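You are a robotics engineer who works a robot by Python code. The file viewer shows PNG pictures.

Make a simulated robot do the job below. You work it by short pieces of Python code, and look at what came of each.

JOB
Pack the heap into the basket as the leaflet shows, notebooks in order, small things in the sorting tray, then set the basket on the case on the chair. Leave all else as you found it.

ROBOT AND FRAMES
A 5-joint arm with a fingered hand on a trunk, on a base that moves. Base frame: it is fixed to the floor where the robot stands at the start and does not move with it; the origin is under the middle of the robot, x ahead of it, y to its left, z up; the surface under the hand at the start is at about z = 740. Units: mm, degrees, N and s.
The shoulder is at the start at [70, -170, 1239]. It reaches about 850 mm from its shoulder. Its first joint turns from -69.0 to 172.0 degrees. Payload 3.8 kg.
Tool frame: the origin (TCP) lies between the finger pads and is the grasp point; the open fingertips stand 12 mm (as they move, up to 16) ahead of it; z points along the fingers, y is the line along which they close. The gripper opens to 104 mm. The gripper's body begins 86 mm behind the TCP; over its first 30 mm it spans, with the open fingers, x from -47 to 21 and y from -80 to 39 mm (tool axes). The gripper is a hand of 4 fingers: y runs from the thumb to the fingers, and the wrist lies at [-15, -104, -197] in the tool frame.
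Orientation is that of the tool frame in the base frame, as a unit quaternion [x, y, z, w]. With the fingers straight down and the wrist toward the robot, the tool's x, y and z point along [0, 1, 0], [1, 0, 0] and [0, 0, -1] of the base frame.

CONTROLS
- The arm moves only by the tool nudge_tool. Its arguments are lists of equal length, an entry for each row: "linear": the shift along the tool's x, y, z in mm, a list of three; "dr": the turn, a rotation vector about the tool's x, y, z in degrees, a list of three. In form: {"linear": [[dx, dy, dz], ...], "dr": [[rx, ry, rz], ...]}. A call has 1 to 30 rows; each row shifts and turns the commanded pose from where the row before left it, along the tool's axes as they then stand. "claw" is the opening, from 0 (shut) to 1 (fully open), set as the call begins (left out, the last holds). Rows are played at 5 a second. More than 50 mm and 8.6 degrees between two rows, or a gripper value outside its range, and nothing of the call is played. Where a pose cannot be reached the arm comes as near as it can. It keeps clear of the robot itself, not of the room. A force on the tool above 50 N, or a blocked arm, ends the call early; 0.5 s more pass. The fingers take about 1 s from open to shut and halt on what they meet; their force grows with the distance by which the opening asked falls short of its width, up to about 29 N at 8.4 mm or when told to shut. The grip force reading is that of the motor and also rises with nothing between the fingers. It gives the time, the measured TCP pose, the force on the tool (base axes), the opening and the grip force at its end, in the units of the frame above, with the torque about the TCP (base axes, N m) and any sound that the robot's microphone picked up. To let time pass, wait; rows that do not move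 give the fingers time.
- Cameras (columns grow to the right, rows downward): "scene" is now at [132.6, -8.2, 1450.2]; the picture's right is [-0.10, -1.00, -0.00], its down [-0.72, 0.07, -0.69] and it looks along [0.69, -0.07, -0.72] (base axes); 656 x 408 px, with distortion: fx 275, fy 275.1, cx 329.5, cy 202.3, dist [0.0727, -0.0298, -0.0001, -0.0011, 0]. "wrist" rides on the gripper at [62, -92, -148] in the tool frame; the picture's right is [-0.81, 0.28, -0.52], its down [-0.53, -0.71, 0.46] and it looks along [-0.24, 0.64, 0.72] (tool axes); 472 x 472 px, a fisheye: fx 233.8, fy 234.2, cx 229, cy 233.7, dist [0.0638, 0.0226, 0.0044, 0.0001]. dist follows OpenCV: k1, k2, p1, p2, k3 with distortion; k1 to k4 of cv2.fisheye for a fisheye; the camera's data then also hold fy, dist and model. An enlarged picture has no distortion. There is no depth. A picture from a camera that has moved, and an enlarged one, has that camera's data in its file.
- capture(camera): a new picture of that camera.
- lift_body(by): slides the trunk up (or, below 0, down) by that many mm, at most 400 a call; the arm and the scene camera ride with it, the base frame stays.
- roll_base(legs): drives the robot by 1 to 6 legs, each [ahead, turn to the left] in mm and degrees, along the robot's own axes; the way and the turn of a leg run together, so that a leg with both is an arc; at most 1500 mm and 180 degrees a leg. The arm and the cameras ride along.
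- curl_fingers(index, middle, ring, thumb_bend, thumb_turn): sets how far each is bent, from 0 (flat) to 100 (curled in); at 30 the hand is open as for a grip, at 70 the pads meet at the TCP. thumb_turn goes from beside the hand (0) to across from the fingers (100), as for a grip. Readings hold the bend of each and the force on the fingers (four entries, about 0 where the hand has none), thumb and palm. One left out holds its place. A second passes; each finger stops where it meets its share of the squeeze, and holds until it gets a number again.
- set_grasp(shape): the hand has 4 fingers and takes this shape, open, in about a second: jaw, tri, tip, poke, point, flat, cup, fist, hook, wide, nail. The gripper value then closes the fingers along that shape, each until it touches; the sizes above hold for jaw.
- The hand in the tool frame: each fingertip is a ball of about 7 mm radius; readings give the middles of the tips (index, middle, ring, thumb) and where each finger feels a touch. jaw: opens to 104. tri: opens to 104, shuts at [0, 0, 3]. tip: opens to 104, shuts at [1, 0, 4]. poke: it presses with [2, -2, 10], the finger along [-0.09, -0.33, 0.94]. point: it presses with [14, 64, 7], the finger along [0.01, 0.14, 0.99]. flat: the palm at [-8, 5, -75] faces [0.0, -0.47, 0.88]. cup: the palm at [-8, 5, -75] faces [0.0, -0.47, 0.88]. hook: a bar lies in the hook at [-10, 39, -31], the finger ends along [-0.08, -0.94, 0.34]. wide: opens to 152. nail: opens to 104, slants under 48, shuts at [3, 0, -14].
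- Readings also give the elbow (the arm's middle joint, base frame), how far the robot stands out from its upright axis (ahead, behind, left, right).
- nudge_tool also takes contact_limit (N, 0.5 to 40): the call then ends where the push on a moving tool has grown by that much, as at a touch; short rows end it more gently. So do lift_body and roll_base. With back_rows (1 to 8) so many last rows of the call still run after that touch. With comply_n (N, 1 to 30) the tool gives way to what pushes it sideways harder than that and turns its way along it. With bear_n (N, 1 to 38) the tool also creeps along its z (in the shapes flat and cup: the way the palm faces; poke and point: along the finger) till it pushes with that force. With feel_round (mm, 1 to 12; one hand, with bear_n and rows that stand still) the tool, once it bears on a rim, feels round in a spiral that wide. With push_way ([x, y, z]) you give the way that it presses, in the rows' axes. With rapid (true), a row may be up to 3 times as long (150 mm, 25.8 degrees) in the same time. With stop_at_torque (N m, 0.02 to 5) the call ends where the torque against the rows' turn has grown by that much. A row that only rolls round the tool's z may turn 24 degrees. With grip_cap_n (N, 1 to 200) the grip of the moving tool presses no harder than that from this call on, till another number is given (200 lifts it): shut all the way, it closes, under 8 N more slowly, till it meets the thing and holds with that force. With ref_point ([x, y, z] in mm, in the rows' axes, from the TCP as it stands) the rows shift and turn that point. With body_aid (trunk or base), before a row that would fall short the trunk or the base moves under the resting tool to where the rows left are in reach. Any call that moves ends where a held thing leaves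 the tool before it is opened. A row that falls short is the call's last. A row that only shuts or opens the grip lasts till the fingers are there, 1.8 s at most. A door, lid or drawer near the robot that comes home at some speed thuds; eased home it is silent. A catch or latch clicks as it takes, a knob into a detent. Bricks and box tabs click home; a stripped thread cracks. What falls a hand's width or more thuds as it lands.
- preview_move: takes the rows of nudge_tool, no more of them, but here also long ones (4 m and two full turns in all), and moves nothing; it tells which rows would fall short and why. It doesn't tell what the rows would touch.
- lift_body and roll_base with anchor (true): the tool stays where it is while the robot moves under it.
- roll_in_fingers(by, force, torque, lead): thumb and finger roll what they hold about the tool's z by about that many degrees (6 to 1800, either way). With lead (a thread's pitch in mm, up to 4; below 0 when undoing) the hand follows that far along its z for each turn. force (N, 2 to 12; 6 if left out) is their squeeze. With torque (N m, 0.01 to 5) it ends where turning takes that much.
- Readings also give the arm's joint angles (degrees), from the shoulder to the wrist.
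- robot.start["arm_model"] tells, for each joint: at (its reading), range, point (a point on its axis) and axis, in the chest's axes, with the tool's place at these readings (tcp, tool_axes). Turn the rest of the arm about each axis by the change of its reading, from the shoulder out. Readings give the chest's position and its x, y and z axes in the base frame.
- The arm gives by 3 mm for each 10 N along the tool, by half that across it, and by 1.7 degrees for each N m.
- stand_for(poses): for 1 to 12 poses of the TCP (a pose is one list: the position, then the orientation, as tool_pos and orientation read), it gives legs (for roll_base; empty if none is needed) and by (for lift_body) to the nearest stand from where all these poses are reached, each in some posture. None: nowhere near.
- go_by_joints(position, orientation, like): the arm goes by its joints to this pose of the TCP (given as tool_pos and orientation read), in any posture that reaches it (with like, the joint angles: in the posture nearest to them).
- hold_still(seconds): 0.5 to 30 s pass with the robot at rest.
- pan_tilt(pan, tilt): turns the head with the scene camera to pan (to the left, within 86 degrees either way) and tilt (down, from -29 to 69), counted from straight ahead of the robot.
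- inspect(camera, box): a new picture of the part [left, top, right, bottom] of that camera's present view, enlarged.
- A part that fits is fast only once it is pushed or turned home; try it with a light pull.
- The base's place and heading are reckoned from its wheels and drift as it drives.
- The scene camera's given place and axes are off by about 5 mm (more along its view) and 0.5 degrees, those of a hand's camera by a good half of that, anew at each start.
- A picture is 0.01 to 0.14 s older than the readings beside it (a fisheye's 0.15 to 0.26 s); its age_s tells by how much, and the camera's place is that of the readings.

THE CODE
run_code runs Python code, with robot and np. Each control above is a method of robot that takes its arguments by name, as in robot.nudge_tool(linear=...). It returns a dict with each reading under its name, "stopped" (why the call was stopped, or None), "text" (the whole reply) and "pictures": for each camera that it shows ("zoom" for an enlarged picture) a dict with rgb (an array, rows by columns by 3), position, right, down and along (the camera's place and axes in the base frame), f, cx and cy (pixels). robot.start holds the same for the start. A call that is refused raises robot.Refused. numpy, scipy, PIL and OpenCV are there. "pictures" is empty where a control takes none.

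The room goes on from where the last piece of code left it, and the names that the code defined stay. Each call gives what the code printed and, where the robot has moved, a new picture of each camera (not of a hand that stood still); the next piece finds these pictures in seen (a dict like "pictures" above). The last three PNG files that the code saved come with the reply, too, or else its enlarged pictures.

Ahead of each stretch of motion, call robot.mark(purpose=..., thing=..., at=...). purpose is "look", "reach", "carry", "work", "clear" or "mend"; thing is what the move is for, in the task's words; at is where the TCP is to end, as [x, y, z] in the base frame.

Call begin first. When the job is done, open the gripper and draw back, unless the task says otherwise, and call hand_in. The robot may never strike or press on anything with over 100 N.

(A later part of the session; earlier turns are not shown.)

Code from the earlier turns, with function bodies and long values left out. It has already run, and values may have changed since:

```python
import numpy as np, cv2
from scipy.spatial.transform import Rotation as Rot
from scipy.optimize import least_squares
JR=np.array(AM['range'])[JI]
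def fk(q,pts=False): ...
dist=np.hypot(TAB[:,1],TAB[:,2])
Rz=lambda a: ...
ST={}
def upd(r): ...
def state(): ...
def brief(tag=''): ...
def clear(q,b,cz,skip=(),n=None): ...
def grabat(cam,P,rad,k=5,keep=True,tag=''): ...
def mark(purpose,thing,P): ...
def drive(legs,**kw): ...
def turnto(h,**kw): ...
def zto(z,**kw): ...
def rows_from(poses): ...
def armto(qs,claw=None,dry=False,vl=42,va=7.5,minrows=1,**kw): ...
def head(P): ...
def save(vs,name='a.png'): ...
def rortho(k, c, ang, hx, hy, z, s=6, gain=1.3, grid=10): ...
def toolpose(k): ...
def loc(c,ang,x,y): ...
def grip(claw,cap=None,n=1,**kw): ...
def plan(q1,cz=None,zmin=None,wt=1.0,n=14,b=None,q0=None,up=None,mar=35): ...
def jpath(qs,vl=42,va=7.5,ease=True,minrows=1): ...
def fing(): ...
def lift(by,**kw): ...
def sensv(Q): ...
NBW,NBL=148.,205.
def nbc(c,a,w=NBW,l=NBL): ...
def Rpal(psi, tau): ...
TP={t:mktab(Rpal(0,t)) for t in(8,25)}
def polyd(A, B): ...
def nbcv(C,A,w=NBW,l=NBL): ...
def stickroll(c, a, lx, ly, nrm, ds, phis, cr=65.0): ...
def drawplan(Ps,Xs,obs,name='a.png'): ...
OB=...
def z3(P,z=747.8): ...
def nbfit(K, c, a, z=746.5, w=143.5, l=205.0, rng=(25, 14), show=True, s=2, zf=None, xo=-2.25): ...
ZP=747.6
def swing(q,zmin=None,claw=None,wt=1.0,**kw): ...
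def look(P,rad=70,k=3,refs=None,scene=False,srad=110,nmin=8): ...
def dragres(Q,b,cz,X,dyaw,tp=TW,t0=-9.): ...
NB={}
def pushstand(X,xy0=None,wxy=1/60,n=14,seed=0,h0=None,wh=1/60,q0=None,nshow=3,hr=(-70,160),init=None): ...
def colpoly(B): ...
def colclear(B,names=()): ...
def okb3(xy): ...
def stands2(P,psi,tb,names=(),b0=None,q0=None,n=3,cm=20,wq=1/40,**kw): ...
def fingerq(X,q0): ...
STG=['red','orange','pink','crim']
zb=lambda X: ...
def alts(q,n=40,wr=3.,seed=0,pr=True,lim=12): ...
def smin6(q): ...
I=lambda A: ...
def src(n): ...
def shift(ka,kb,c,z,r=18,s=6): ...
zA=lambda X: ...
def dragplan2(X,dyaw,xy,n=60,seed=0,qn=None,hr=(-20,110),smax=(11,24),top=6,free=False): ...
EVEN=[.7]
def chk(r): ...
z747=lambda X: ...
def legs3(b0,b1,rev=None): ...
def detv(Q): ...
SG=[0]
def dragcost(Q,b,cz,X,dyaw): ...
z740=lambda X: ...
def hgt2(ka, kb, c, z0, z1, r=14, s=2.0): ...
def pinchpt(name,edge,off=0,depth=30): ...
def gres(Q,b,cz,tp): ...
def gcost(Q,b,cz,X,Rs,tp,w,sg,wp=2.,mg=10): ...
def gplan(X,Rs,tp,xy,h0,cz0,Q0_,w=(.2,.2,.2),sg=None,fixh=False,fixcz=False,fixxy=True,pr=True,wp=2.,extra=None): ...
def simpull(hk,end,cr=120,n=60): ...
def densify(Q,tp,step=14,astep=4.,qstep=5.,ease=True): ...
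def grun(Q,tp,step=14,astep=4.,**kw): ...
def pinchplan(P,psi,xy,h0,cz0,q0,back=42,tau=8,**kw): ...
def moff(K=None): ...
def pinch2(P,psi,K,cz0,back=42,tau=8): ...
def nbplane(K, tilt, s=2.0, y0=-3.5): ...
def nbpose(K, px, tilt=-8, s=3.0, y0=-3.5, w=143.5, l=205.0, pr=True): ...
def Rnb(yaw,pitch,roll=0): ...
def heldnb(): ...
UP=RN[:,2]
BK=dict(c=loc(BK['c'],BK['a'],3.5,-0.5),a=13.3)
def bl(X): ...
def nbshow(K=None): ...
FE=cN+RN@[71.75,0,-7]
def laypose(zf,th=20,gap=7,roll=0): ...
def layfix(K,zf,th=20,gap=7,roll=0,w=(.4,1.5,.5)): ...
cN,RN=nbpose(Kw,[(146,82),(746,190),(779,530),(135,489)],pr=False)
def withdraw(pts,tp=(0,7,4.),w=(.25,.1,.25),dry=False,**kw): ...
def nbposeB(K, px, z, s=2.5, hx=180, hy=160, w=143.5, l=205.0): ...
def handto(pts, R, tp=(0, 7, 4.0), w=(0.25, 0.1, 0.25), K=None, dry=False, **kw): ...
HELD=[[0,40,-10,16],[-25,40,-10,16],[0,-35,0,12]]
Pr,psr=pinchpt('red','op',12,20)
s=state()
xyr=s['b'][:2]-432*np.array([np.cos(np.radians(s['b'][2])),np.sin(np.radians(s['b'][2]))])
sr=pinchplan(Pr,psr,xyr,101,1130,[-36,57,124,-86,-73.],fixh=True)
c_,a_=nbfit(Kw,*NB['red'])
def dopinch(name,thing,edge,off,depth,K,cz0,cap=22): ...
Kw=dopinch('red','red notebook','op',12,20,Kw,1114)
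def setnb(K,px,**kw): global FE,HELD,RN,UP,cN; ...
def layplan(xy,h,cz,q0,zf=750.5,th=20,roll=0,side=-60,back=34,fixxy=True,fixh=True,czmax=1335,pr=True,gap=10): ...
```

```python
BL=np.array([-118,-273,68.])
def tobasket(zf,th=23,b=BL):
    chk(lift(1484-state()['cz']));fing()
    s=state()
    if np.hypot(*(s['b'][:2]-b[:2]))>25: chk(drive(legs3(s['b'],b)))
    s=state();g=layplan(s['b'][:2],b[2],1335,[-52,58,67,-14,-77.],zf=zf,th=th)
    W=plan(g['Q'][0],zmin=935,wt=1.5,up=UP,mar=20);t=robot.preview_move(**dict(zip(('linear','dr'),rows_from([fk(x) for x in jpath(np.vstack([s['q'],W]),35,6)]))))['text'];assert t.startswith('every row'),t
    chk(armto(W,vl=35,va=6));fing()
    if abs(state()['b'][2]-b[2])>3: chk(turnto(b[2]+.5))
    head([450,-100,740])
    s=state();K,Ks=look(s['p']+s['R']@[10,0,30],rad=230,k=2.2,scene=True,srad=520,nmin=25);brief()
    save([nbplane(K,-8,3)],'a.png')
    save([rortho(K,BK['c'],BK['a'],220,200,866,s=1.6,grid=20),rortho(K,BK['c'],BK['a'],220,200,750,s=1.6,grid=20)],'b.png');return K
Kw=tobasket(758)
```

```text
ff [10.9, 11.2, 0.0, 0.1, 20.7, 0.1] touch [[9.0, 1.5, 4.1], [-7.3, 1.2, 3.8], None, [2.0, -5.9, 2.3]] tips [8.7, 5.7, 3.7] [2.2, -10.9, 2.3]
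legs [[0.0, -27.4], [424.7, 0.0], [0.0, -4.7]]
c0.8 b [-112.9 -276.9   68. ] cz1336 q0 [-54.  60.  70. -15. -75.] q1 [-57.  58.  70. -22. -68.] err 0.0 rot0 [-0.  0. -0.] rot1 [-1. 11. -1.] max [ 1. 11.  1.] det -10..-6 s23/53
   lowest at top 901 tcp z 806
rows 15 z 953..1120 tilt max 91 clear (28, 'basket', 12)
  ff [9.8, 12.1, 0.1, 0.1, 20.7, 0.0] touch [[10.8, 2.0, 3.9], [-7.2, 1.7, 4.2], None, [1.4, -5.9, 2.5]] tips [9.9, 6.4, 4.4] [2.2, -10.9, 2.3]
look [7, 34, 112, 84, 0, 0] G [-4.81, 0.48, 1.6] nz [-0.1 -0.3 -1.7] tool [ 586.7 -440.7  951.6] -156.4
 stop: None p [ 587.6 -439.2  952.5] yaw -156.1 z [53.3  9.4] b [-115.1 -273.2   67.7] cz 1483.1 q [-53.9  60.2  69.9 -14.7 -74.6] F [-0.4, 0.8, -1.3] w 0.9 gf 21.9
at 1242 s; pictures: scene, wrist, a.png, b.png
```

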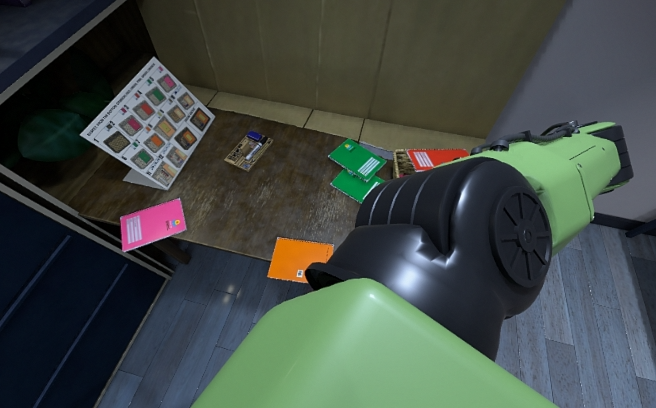

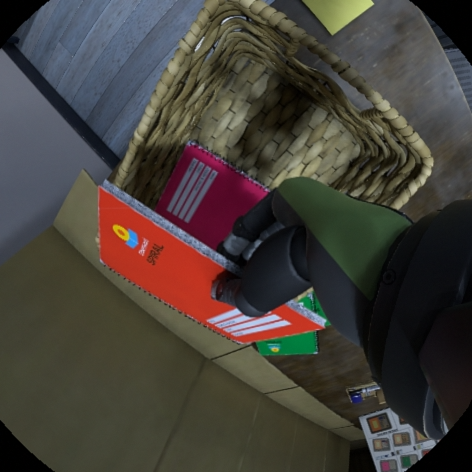

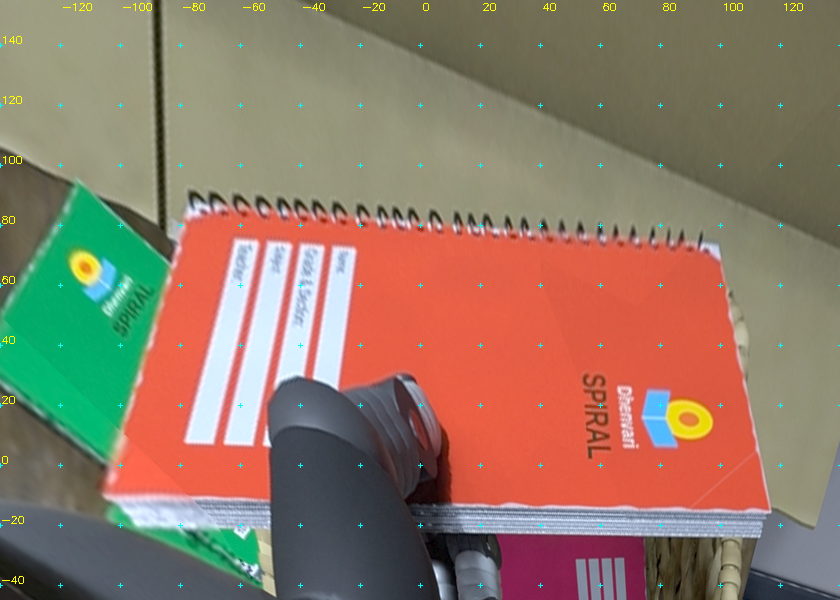

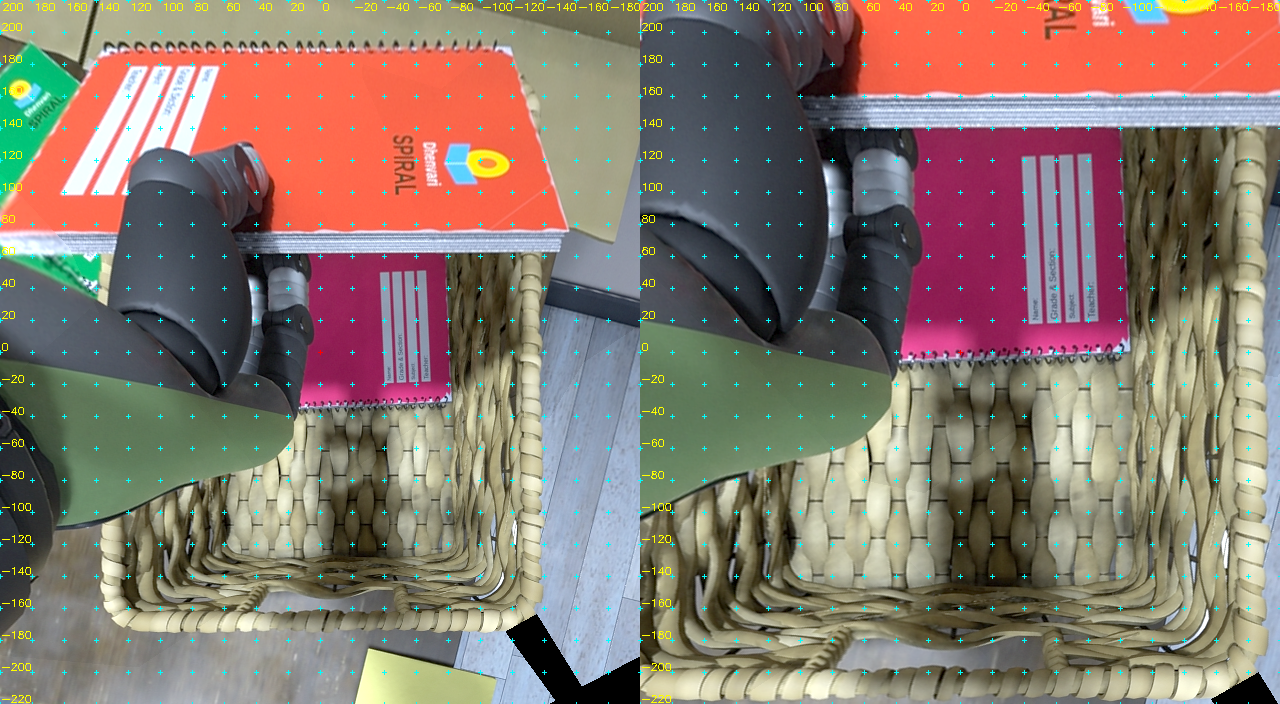

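```python
setnb(Kw,[(186,204),(717,243),(770,511),(104,495)]);nbshow(Kw)
def laydown(K,zf,gap,th=23,extra=14):
    g=layfix(K,zf,th,gap);chk(armto(g['Q'][0]));nbshow()
    chk(lift(g['cz']+40-state()['cz']));lift(-40-extra,contact_limit=3);brief();fing()
    s=state();K=look(s['p']+s['R']@[10,0,30],rad=190,k=2.2);nbshow(K)
    save([rortho(K,BK['c'],BK['a'],180,160,zf+7,s=2.5,grid=20)],'b.png');return K
Kw=laydown(Kw,758,7)
```

```text
res 0.46 corners D [[678.0, -327.0, 911.0], [727.0, -526.0, 910.0], [598.0, -558.0, 964.0], [550.0, -359.0, 965.0]] 
 pitch down 22.3 roll(right down) 0.1 yaw 13.8 tcp in nb [-51.3  14.   -5.9]
in hand [10.8 -2.7 52.4] [-3.4 -2.7 -3.8]
bottom corners FL FR NR NL [[132.0, 103.0, 904.0], [134.0, -102.0, 904.0], [1.0, -103.0, 958.0], [-1.0, 102.0, 959.0]] pitch 22.3 roll 0.1 yaw 0.5 tcp [ 19.  14. 952.]
c0.1 b [-115.1 -273.2   67.7] cz1329 q0 [-55.  62.  70. -15. -73.] q1 [-55.  62.  70. -15. -73.] err 0.0 rot0 [ 1. -0.  0.] rot1 [ 1. -0.  0.] max [1. 0. 0.] det -11..-11 s11/19
rows 2 z 954..961 tilt max 71 clear (29, 'basket', 12)
bottom corners FL FR NR NL [[140.0, 103.0, 912.0], [141.0, -102.0, 912.0], [8.0, -103.0, 966.0], [7.0, 102.0, 966.0]] pitch 22.0 roll 0.1 yaw 0.3 tcp [ 27.  14. 959.]
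 stop: None p [ 593.4 -439.1  791.6] yaw -156.1 z [53.4  9.5] b [-115.9 -273.8   67.7] cz 1317.9 q [-53.5  60.7  69.2 -14.3 -74.3] F [-1.7, 0.5, -0.4] w 0.9 gf 22.6 
  ff [9.7, 12.1, 0.0, 0.1, 21.0, 0.0] touch [[11.5, 2.0, 3.6], [-6.6, 1.3, 4.2], None, [2.1, -5.8, 2.4]] tips [9.9, 6.4, 4.4] [1.9, -9.5, 2.0]
look [89, 24, 44] G [-4.91, 0.58, 1.59] nz [-0.1  0.1 -0. ] tool [ 593.9 -438.8  792.4] -155.7
bottom corners FL FR NR NL [[140.0, 103.0, 746.0], [142.0, -102.0, 746.0], [8.0, -103.0, 799.0], [7.0, 102.0, 799.0]] pitch 21.7 roll 0.0 yaw 0.4 tcp [ 27.  14. 792.]
at 1248 s; pictures: scene, wrist, b.png
```

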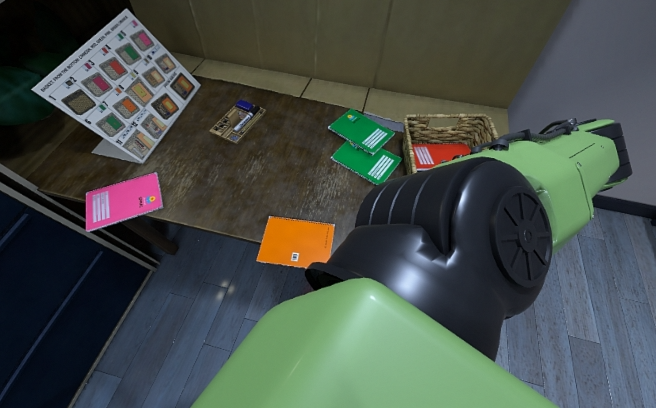

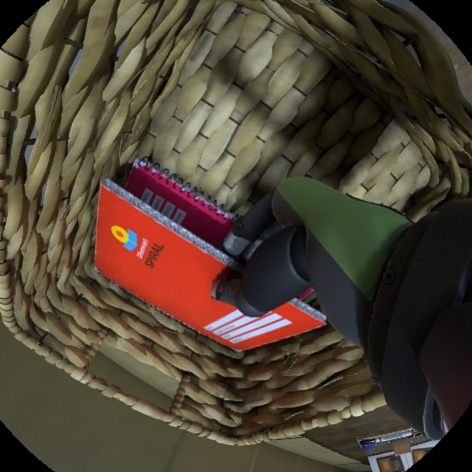

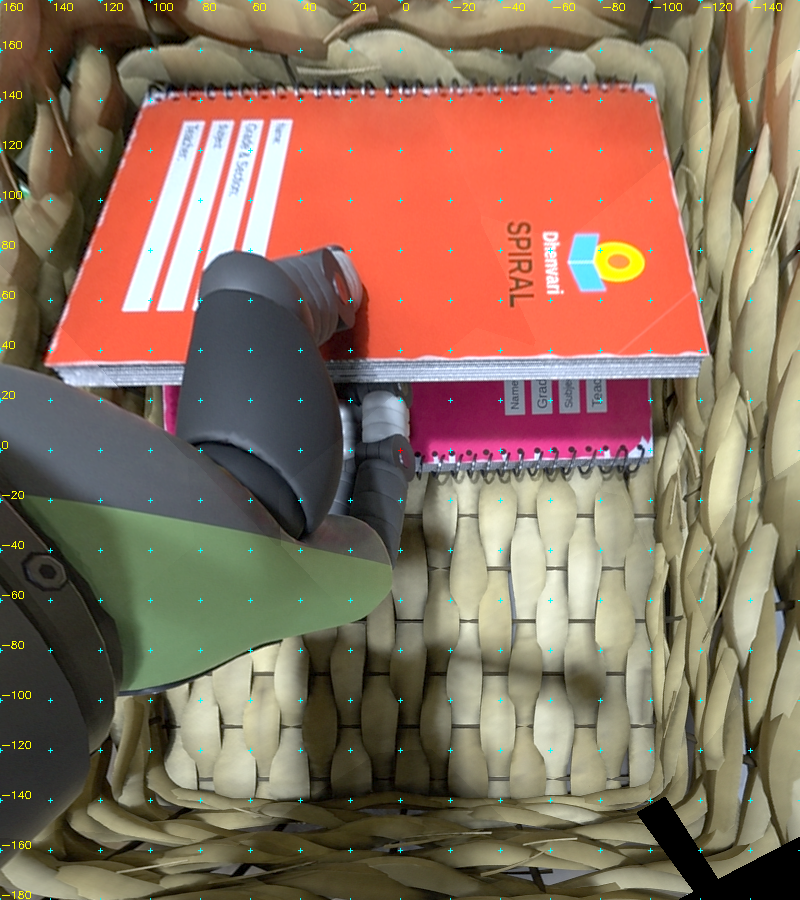

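```python
mark('clear','red notebook',state()['p']+Rz(BK['a'])@[-42,-45,0])
upd(robot.curl_fingers(thumb_bend=50));fing()
r=withdraw([(-1,-10,0),(-12,-34,2),(-22,-54,4),(-26,-46,4),(-41,-43,4)],step=9,contact_limit=5);fing()
Kw=look(np.r_[loc(BK['c'],BK['a'],40,0),765],rad=150,k=2.2)
save([rortho(Kw,BK['c'],BK['a'],180,160,765,s=2.5,grid=20)],'b.png')
```

```text
ff [0.2, 0.6, 0.0, 0.1, 0.1, 0.0] touch [None, [-6.6, -0.5, 4.1], None, None] tips [11.1, 6.7, 4.3] [-0.4, -30.8, 3.3]
c2.6 b [-115.7 -273.6   67.7] cz1318 q0 [-54.  60.  68. -14. -74.] q1 [-59.  60.  75. -27. -65.] err 0.0 rot0 [ 0.  1. -0.] rot1 [-0. 12. -1.] max [ 1. 12.  1.] det -10..-5 s28/64
rows 11 dq end [ 0.1 -0.   0.4 -0.7 -0.3]
 stop: None p [ 563.6 -488.1  796.8] yaw -152.5 z [54.6 -2.7] b [-115.8 -273.7   67.7] cz 1317.9 q [-59.   60.4  75.6 -27.7 -65.4] F [0.8, -0.4, -0.6] w 25.3 gf 0.0 
  ff [0.0, 0.0, 0.0, 0.1, 0.0, 0.0] touch None tips [11.4, 5.2, 3.0] [-0.4, -31.8, 2.9]
look [0, 0, 0] G [-4.91, 0.58, 1.59] nz [0. 0. 0.] tool [ 563.5 -489.1  795.3] -152.3
at 1253 s; pictures: scene, wrist, b.png
```

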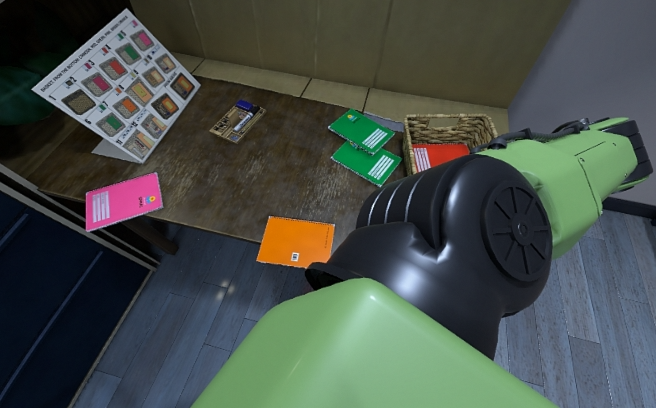

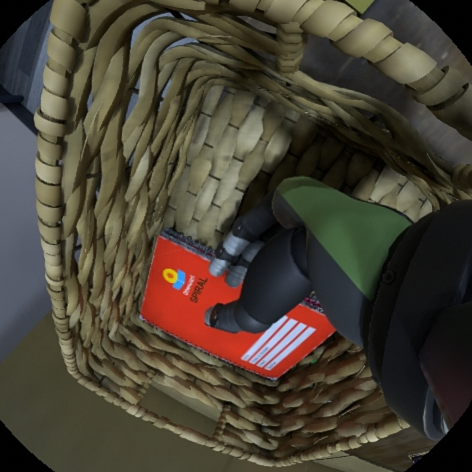

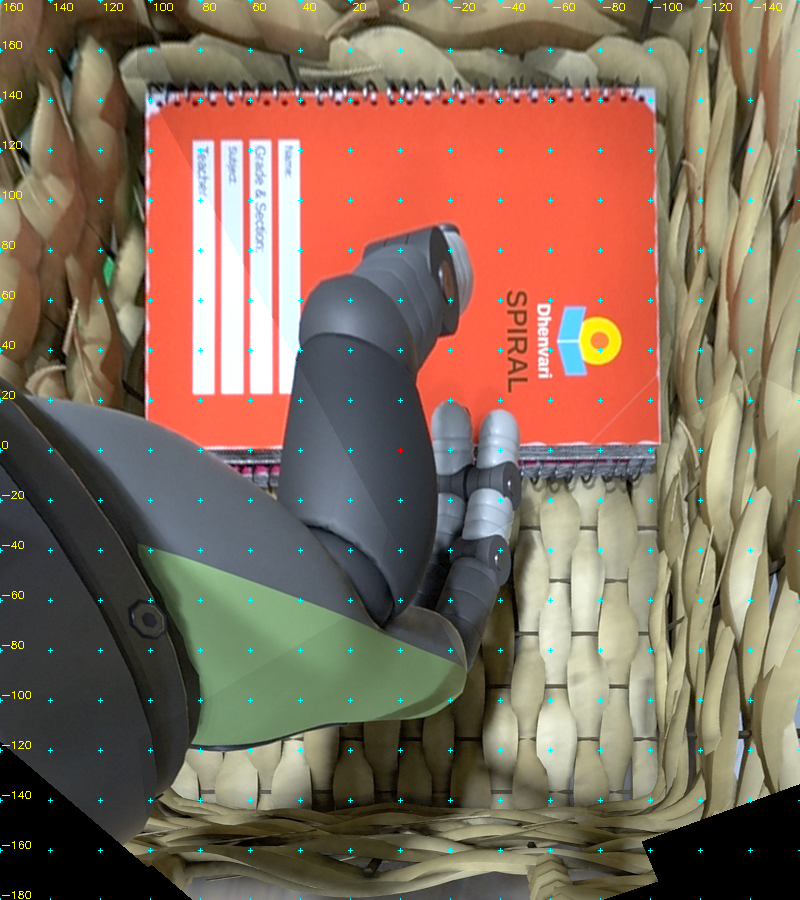

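```python
chk(lift(1484-state()['cz']));brief()
STG.remove('red');OB.pop('red');HELD=[[0,40,-10,16],[-25,40,-10,16],[0,-35,0,12]]
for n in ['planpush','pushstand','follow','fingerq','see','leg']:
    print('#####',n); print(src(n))
print(dist.max(),ZP)
```

```text
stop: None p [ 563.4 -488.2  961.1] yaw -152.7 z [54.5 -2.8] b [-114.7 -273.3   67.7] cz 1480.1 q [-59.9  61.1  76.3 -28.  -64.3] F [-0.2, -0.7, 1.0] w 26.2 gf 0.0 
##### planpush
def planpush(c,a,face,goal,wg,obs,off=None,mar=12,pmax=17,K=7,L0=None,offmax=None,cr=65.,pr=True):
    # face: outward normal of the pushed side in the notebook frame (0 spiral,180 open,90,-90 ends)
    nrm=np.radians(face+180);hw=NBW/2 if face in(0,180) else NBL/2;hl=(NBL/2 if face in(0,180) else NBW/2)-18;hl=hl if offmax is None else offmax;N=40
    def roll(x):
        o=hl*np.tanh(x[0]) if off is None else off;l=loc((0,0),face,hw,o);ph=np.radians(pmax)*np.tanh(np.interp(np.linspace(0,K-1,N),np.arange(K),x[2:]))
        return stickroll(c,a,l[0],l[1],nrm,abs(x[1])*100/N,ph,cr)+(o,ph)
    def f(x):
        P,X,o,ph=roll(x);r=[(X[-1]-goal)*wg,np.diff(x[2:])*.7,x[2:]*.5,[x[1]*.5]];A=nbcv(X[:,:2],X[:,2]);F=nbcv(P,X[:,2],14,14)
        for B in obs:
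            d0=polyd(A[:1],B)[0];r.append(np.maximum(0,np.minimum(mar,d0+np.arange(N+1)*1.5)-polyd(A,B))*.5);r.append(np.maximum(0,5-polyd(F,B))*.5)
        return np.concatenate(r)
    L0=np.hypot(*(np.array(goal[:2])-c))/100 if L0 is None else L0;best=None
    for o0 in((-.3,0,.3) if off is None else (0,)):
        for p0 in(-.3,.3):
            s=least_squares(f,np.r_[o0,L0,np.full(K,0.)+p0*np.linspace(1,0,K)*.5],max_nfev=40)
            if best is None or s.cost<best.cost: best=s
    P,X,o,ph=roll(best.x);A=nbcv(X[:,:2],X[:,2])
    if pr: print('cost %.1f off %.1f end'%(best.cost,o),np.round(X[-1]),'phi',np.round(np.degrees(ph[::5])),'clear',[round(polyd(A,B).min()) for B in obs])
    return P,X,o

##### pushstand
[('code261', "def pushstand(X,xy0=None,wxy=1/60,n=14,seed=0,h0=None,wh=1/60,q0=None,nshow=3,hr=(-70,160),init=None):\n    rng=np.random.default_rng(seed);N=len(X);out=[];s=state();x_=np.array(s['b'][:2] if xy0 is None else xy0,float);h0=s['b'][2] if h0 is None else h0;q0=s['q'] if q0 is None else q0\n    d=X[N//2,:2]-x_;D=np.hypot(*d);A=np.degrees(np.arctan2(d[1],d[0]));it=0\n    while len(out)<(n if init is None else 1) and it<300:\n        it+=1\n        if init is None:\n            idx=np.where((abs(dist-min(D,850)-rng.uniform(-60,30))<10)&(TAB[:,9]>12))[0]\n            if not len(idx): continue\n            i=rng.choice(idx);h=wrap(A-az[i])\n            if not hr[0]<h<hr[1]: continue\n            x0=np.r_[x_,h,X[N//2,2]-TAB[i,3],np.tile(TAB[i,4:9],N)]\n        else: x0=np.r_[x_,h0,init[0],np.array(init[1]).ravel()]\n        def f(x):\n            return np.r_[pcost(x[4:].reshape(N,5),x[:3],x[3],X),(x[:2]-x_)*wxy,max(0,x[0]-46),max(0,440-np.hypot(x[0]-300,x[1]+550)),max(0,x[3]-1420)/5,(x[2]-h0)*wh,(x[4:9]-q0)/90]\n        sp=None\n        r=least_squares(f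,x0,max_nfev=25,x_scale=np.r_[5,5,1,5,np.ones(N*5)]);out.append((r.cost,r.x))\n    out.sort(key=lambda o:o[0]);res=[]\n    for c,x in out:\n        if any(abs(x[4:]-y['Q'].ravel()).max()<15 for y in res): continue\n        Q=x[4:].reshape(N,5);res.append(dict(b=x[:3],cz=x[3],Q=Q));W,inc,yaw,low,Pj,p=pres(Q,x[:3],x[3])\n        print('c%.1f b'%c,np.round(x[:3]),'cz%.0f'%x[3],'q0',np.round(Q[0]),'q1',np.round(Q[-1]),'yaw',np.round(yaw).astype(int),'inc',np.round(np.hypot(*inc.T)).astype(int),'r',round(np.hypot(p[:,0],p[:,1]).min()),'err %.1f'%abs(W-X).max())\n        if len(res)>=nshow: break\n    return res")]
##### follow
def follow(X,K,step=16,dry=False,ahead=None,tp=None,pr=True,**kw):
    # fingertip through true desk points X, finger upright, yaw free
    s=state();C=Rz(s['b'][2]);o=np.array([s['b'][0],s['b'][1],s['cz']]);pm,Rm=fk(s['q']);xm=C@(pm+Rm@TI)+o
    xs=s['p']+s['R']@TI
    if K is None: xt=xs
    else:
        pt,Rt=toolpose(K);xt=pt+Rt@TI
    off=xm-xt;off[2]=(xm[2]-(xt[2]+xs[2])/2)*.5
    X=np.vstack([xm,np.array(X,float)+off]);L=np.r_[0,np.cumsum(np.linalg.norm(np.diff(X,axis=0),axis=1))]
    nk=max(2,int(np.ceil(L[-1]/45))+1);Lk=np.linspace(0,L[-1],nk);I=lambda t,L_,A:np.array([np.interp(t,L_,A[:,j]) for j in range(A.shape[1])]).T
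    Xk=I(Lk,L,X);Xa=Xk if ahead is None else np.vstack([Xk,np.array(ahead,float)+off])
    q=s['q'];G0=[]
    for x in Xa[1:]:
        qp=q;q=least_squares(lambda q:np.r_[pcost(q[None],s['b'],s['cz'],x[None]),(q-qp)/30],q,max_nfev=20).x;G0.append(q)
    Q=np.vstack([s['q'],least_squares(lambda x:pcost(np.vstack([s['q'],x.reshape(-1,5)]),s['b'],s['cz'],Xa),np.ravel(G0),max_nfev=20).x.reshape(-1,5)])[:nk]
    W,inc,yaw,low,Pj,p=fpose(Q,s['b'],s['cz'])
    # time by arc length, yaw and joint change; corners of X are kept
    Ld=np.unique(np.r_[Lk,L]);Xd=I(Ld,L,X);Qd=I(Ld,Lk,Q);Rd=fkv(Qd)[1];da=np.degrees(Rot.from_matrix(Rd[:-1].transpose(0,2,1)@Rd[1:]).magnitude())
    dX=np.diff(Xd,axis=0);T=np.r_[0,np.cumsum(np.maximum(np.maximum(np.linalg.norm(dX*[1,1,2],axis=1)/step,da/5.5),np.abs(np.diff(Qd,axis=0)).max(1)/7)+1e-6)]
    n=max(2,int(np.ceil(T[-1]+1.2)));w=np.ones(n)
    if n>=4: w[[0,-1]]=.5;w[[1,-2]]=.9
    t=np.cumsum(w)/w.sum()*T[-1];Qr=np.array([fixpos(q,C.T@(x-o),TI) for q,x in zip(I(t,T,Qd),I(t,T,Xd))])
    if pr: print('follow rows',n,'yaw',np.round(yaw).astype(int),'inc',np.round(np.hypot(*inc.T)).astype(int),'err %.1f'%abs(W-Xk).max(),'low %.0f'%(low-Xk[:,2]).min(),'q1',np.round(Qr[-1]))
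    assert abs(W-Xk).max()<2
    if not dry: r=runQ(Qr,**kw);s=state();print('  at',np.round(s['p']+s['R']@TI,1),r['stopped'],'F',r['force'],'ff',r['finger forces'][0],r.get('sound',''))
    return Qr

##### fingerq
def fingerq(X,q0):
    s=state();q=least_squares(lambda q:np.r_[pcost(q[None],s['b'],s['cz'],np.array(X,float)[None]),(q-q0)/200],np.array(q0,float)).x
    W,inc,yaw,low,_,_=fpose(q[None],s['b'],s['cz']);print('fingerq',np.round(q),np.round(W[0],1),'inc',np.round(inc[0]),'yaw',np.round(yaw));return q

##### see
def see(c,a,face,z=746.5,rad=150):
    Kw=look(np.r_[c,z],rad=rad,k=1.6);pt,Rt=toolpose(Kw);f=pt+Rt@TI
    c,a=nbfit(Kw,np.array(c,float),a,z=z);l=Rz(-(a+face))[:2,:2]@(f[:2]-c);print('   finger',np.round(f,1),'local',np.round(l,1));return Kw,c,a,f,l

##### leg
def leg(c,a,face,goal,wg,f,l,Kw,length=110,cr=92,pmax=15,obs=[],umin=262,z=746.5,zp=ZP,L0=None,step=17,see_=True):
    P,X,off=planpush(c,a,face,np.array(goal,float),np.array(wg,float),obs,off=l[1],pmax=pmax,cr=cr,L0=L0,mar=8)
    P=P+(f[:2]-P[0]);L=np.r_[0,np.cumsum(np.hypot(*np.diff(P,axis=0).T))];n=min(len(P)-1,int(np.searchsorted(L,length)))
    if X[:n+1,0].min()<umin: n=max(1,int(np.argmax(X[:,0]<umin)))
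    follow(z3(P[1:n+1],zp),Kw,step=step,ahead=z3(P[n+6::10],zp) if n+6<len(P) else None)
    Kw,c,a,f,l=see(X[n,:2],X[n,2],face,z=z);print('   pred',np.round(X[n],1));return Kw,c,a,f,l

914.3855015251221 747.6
at 1256 s; pictures: scene, wrist
```

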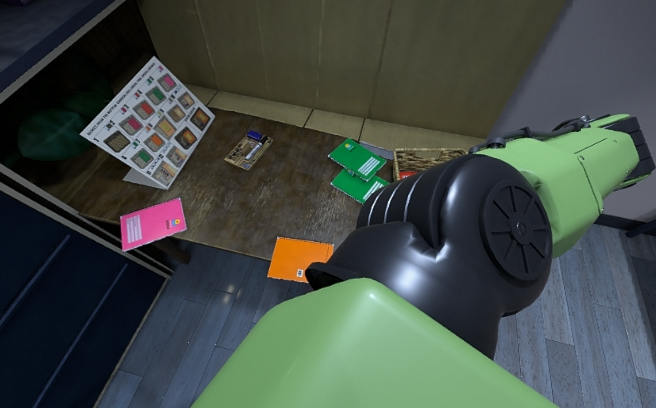

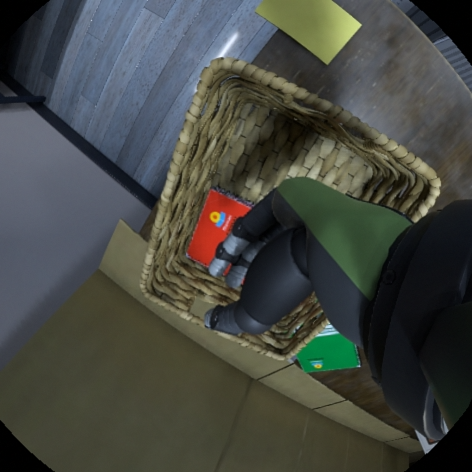

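```python
Ks=grabat('scene',[660,-170,748],190,5.5)
NB['gA']=nbfit(Ks,np.array([730.,-148]),153,zf=zA,z=754,show=False);
NB['gB']=nbfit(Ks,np.array([603.,-195]),156.5,z=747,rng=(10,4),show=False)
im=rortho(Ks,(670,-170),0,190,180,749,s=2.,grid=50)
for k in('gA','gB'):
    q=nbc(*NB[k]);cv2.polylines(im,[np.round(np.c_[(180-(q[:,1]+170))*2,(190-(q[:,0]-670))*2]).astype(np.int32)],True,(255,0,0),1);OB[k]=q
save([im],'a.png')
for v in (-290,220):
  for psi in (-25,-10,5,20,35):
    c=np.array([221.3+.012*v+27,v]);P=np.r_[loc(c,psi,-74+24,12*np.sign(psi)),743.2];print(v,psi,np.round(P));S=stands2(P,psi,TP[8],STG,b0=BL,q0=[-54,60,70,-15,-75],n=2)
```

```text
nbfit [ 724.8 -153.3] 153.7 score 0.76
nbfit [ 602.  -193.5] 157.0 score 0.38
-290 -25 [ 194. -280.  743.]
   c8.5 b [-281 -694  109] q [  4  38  66 -99 -59] cz1233 mg16 s6/21 cl172 col356
   c8.5 b [-312 -738  114] q [ 14  40  38 -82 -62] cz1260 mg33 s6/15 cl172 col391
-290 -10 [ 193. -293.  743.]
   c8.1 b [-243 -603  111] q [-26  38  98 -99 -51] cz1245 mg16 s6/22 cl186 col285
   c8.3 b [-293 -692  108] q [ -8  40  82 -95 -64] cz1226 mg20 s5/22 cl188 col368
-290 5 [ 194. -282.  743.]
   c7.8 b [-236 -546  111] q [-48  48 122 -99 -44] cz1183 mg16 s5/19 cl163 col261
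   c8.0 b [-260 -620  116] q [-36  42  98 -86 -51] cz1254 mg29 s6/21 cl192 col290
-290 20 [ 194. -296.  743.]
   c7.7 b [-264 -621  101] q [-38  55 126 -94 -66] cz1133 mg18 s5/19 cl142 col333
   c7.9 b [-298 -693  107] q [-30  50 102 -79 -69] cz1204 mg36 s4/21 cl187 col374
-290 35 [ 197. -309.  743.]
   c7.4 b [-288 -675   94] q [-30  55 122 -79 -87] cz1125 mg22 s6/20 cl147 col368
   c7.8 b [-314 -753  104] q [-28  52  98 -65 -82] cz1199 mg38 s5/24 cl169 col408
220 -25 [201. 230. 743.]
   c7.1 b [-140 -328  132] q [ 27  40  18 -82 -54] cz1255 mg16 s5/17 cl167 col141
   c7.2 b [-112 -269  127] q [ 14  32  42 -93 -47] cz1290 mg22 s10/17 cl167 col118
220 -10 [200. 217. 743.]
   c7.0 b [-111 -270  130] q [  0  32  58 -90 -49] cz1310 mg25 s10/18 cl182 col113
   c7.1 b [-157 -363  129] q [ 14  40  42 -86 -62] cz1247 mg29 s5/16 cl183 col159
220 5 [200. 228. 743.]
   c5.3 b [-113 -278  129] q [-10  38  82 -97 -58] cz1248 mg18 s6/22 cl174 col116
   c6.9 b [-150 -353  130] q [  2  40  58 -83 -65] cz1259 mg32 s5/18 cl187 col152
220 20 [200. 214. 743.]
   c5.2 b [-116 -267  128] q [-26  42 102 -96 -60] cz1215 mg19 s4/21 cl157 col120
   c6.2 b [-112 -277  141] q [-28  38  78 -77 -49] cz1315 mg38 s8/21 cl182 col110
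220 35 [203. 201. 743.]
   c5.0 b [-120 -277  119] q [-28  50 122 -99 -73] cz1130 mg16 s4/21 cl115 col135
   c5.1 b [-121 -277  135] q [-46  50 106 -81 -49] cz1226 mg20 s6/20 cl164 col120
at 1256 s; pictures: a.png
```

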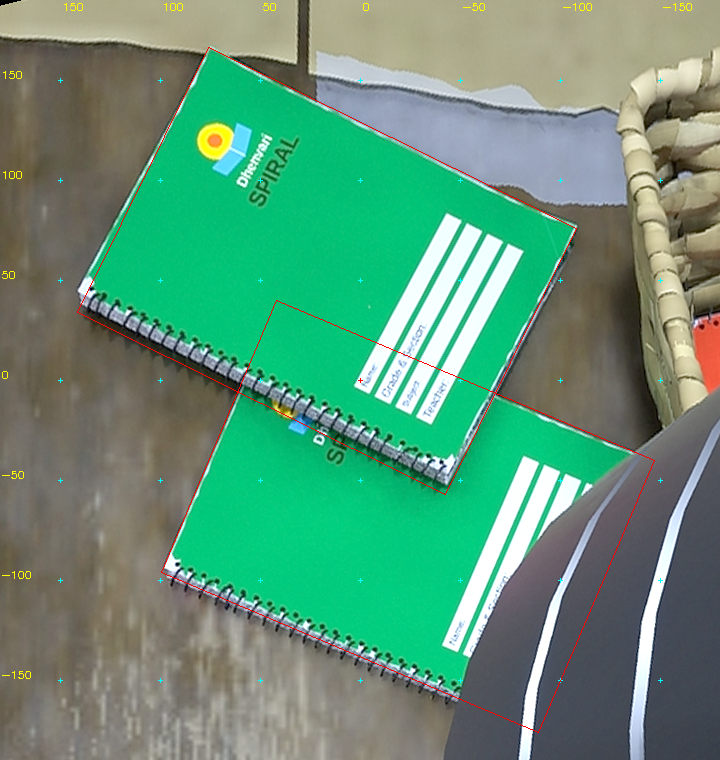

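```python
FOBS=[]
def planpush(c,a,face,goal,wg,obs,off=None,mar=12,pmax=17,K=7,L0=None,offmax=None,cr=65.,pr=True):
    nrm=np.radians(face+180);hw=NBW/2 if face in(0,180) else NBL/2;hl=(NBL/2 if face in(0,180) else NBW/2)-18;hl=hl if offmax is None else offmax;N=40
    def roll(x):
        o=hl*np.tanh(x[0]) if off is None else off;l=loc((0,0),face,hw,o);ph=np.radians(pmax)*np.tanh(np.interp(np.linspace(0,K-1,N),np.arange(K),x[2:]))
        return stickroll(c,a,l[0],l[1],nrm,abs(x[1])*100/N,ph,cr)+(o,ph)
    def f(x):
        P,X,o,ph=roll(x);r=[(X[-1]-goal)*wg,np.diff(x[2:])*.7,x[2:]*.5,[x[1]*.5]];A=nbcv(X[:,:2],X[:,2]);F=nbcv(P,X[:,2],14,14)
        for B in obs:
            d0=polyd(A[:1],B)[0];r.append(np.maximum(0,np.minimum(mar,d0+np.arange(N+1)*1.5)-polyd(A,B))*.5);r.append(np.maximum(0,5-polyd(F,B))*.5)
        for B in FOBS: r.append(np.maximum(0,12-polyd(F,B))*.5)
        return np.concatenate(r)
    L0=np.hypot(*(np.array(goal[:2])-c))/100 if L0 is None else L0;best=None
    for o0 in((-.3,0,.3) if off is None else (0,)):
        for p0 in(-.3,.3):
            s=least_squares(f,np.r_[o0,L0,np.full(K,0.)+p0*np.linspace(1,0,K)*.5],max_nfev=40)
            if best is None or s.cost<best.cost: best=s
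    P,X,o,ph=roll(best.x);A=nbcv(X[:,:2],X[:,2])
    if pr: print('cost %.1f off %.1f end'%(best.cost,o),np.round(X[-1]),'phi',np.round(np.degrees(ph[::5])),'clear',[round(polyd(A,B).min()) for B in obs],[round(polyd(nbcv(P,X[:,2],14,14),B).min()) for B in FOBS])
    return P,X,o
FOBS=[OB['gB']];obs=[OB['orange'],OB['tray'],OB['pink']]
goal=np.array([251,235,182.]);wg=np.array([.3,.05,.1])
P,X,off=planpush(*NB['gA'],180,goal,wg,obs,cr=95,mar=20,pmax=16)
drawplan([P],[X],obs+FOBS)
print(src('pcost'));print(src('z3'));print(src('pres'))
Xf=z3(P[::8],ZP);print(np.round(Xf))
HELD=[]
rs=pushstand(Xf,wxy=3,n=12,h0=70)
```

```text
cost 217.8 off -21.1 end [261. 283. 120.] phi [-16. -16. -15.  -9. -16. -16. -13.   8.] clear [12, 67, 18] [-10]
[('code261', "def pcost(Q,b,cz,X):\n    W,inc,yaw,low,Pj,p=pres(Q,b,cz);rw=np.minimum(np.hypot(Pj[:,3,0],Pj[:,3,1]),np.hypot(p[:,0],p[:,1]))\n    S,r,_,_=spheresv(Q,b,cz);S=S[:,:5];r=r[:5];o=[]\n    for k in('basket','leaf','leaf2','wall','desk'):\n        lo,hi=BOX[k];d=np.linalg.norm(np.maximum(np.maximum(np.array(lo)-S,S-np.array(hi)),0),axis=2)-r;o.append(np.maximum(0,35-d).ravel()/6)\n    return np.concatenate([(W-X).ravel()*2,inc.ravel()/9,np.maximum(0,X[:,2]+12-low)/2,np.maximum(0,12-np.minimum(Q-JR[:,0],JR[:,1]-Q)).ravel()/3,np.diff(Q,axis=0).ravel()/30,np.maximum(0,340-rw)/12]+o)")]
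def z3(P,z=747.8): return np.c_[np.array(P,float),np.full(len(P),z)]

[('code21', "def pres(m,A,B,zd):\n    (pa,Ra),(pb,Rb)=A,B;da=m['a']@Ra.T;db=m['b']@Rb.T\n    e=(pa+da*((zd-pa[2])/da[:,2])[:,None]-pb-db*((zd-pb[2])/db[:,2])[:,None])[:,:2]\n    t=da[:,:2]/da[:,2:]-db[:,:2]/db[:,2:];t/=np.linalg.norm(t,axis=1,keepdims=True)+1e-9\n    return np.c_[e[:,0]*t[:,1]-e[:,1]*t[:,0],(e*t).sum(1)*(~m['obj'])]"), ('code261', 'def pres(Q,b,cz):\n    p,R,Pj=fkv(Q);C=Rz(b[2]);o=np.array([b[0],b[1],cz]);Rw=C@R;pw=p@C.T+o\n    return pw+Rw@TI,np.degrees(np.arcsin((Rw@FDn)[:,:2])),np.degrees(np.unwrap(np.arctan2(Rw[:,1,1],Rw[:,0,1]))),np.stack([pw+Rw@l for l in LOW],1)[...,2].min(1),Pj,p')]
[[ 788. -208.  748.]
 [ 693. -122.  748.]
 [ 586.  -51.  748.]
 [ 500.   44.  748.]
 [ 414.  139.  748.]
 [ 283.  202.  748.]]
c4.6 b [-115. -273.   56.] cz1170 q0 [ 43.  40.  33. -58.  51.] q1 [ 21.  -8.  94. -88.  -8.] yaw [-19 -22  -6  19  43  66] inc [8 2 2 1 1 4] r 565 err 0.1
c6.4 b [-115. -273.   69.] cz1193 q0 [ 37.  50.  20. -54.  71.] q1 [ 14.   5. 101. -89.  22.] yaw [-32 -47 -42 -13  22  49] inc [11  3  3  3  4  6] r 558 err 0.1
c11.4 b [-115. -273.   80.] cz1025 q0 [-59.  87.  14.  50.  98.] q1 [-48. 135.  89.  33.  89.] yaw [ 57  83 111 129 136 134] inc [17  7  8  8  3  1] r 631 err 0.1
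at 1256 s; pictures: a.png
```

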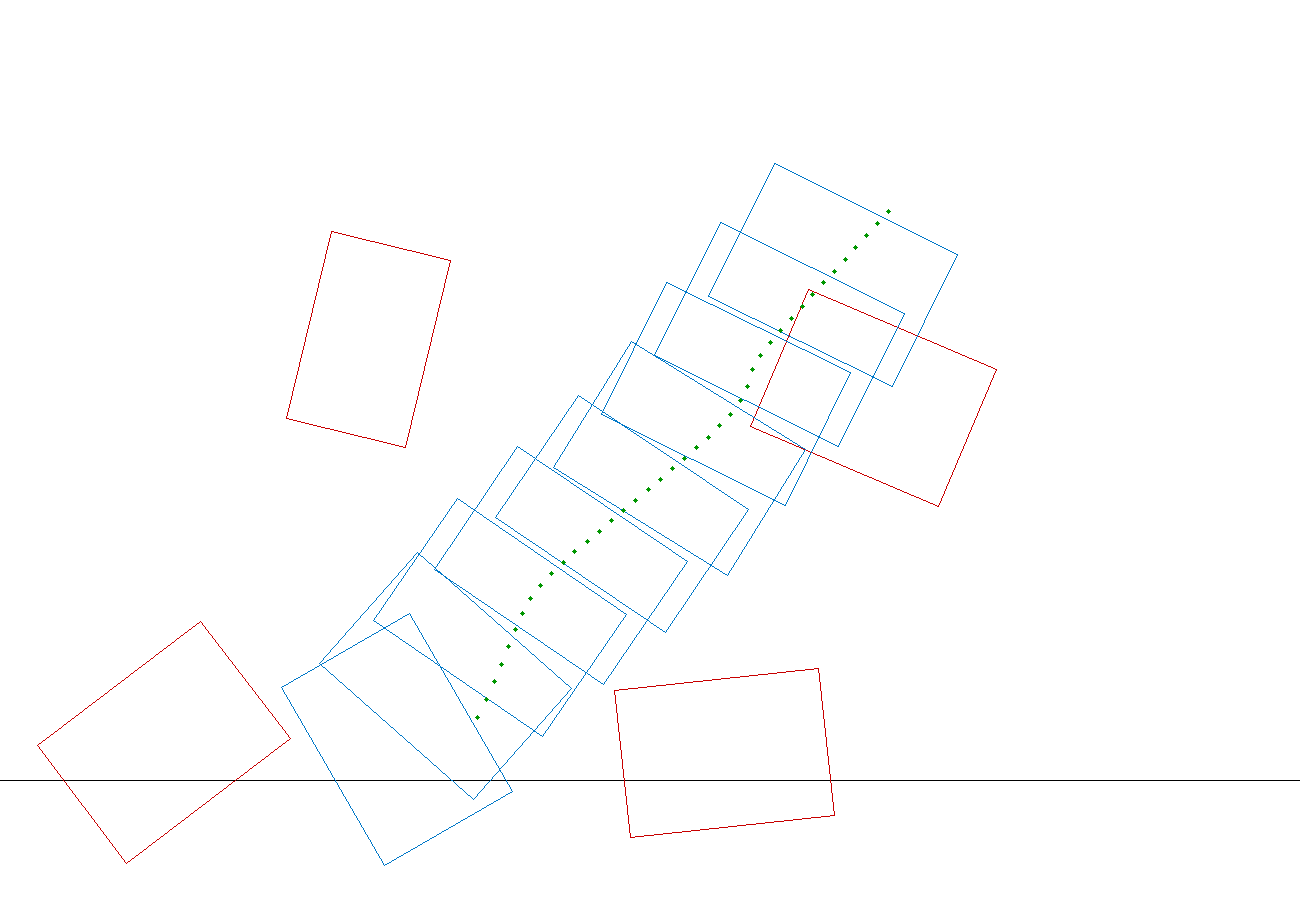

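```python
HELD=[[0,-84,-15,10],[0,80,-15,14],[-25,80,-15,14]]
cA=NB['gA'][0];way=np.array([cA,cA+[-27,75],cA+[-60,160],(560,80),(450,155),(350,205),(253,235)],float)
zw=np.array([753.5,752.2,749,747,747,747,747])+7-3
X=np.c_[way,zw];EVEN[0]=0.02
dragcostS=dragcost
for sg in (-1,1):
    SG[0]=sg
    for dy in (50,90):
        print(sg,dy);rr=dragplan2(X,dy,state()['b'][:2],n=7,hr=(40,110),top=2,smax=(1e3,1e3),seed=dy)
        globals()['rr_%d_%d'%(sg+1,dy)]=rr
```

```text
-1 50
c9.3 b [-115. -273.   92.] cz1043 q0 [-55.  83.  17.  25. 129.] q1 [-54. 136. 100. -23. 146.] yaw [29. 79.] tx [-16. -10. -10.] ty [-3. -2.  1.] s 9/43
c17.4 b [-115. -273.  100.] cz1065 q0 [-55.  75.  11.  21. 124.] q1 [-44. 109. 102. -24. 125.] yaw [31. 81.] tx [-17.  -9. -13.] ty [-12.   1.   5.] s 10/42
-1 90
c14.4 b [-115. -273.   97.] cz1059 q0 [-56.  75.  13.  19. 149.] q1 [-53. 129. 100. -19. 126.] yaw [ 7. 96.] tx [-18.  -9.  -6.] ty [ 8.  0. -7.] s 10/41
c15.4 b [-115. -273.  103.] cz1075 q0 [-57.  71.  11.  15. 135.] q1 [-35.  96.  99.  -3.  92.] yaw [ 19. 109.] tx [-21.  -8. -17.] ty [-7.  1.  0.] s 12/38
1 50
c153.3 b [-115. -273.   88.] cz818 q0 [-41.  98. -12.  74.  98.] q1 [  4.  89. 113.   1.  84.] yaw [ 72. 122.] tx [-18.  -8. -57.] ty [-17.  -1.  -6.] s 24/149
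c154.9 b [-115. -273.   86.] cz750 q0 [-42. 103. -17.  69. 112.] q1 [-25. 152.  85.  31. 137.] yaw [ 59. 107.] tx [-26.  -6.  -6.] ty [-14.   1.  -2.] s 107/656
1 90
c19.9 b [-115. -273.   87.] cz1157 q0 [ 12.  65.  12. -42.  99.] q1 [ 18.  25.  88. -66.  35.] yaw [-37.  53.] tx [-25. -12.  -9.] ty [ 7. -4.  2.] s 19/94
c154.3 b [-115. -273.   92.] cz823 q0 [-46.  96. -16.  80.  85.] q1 [-17. 128. 102.  42.  62.] yaw [ 85. 177.] tx [-9. -9. -5.] ty [-26.   0. -27.] s 44/392
at 1256 s; pictures: none, as the robot has not moved
```

```python
SG[0]=-1;x=rr_0_50[0];Qd=x[4:].reshape(-1,5);print(np.round(Qd),np.round(detv(Qd),1),np.round(sensv(Qd)[1]))
print([clear(q,x[:3],x[3],n=7) for q in Qd],colclear(np.array([x[:3]]),STG),JR.tolist())
W_,yaw,tx,ty,F,Pj=dragres(Qd,x[:3],x[3],X,50);print(np.round(yaw),np.round(F))
print('elbow',np.round(Pj[:,2]@Rz(x[2]).T+[x[0],x[1],x[3]]))
```

```text
[[-55.  83.  17.  25. 129.]
 [-54.  88.  25.  27. 128.]
 [-47.  91.  36.  24. 116.]
 [-43.  96.  51.  46.  86.]
 [-43. 105.  73.  23. 102.]
 [-48. 119.  91.  -8. 126.]
 [-54. 136. 100. -23. 146.]] [ -6.9  -9.8 -13.  -20.8 -21.8 -18.5 -14.1] [43. 34. 24. 23. 14. 11. 27.]
[(61, 'basket', 6), (109, 'basket', 3), (133, 'basket', 3), (161, 'desk', 6), (170, 'desk', 6), (181, 'desk', 6), (189, 'desk', 6)] [180.1] [[-66.0, 170.0], [-23.0, 147.0], [2.0, 144.0], [-115.0, 115.0], [-172.0, 172.0]]
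[ 29.  39.  55. 105.  98.  83.  79.] [[873. -83. 797.]
 [834.  18. 785.]
 [768. 136. 788.]
 [527. 245. 772.]
 [437. 323. 769.]
 [380. 370. 769.]
 [295. 398. 772.]]
elbow [[ 389. -203.  993.]
 [ 391. -179. 1011.]
 [ 390. -160. 1026.]
 [ 388. -138. 1050.]
 [ 377. -105. 1085.]
 [ 344.  -44. 1130.]
 [ 280.   26. 1164.]]
at 1256 s; pictures: none, as the robot has not moved
```

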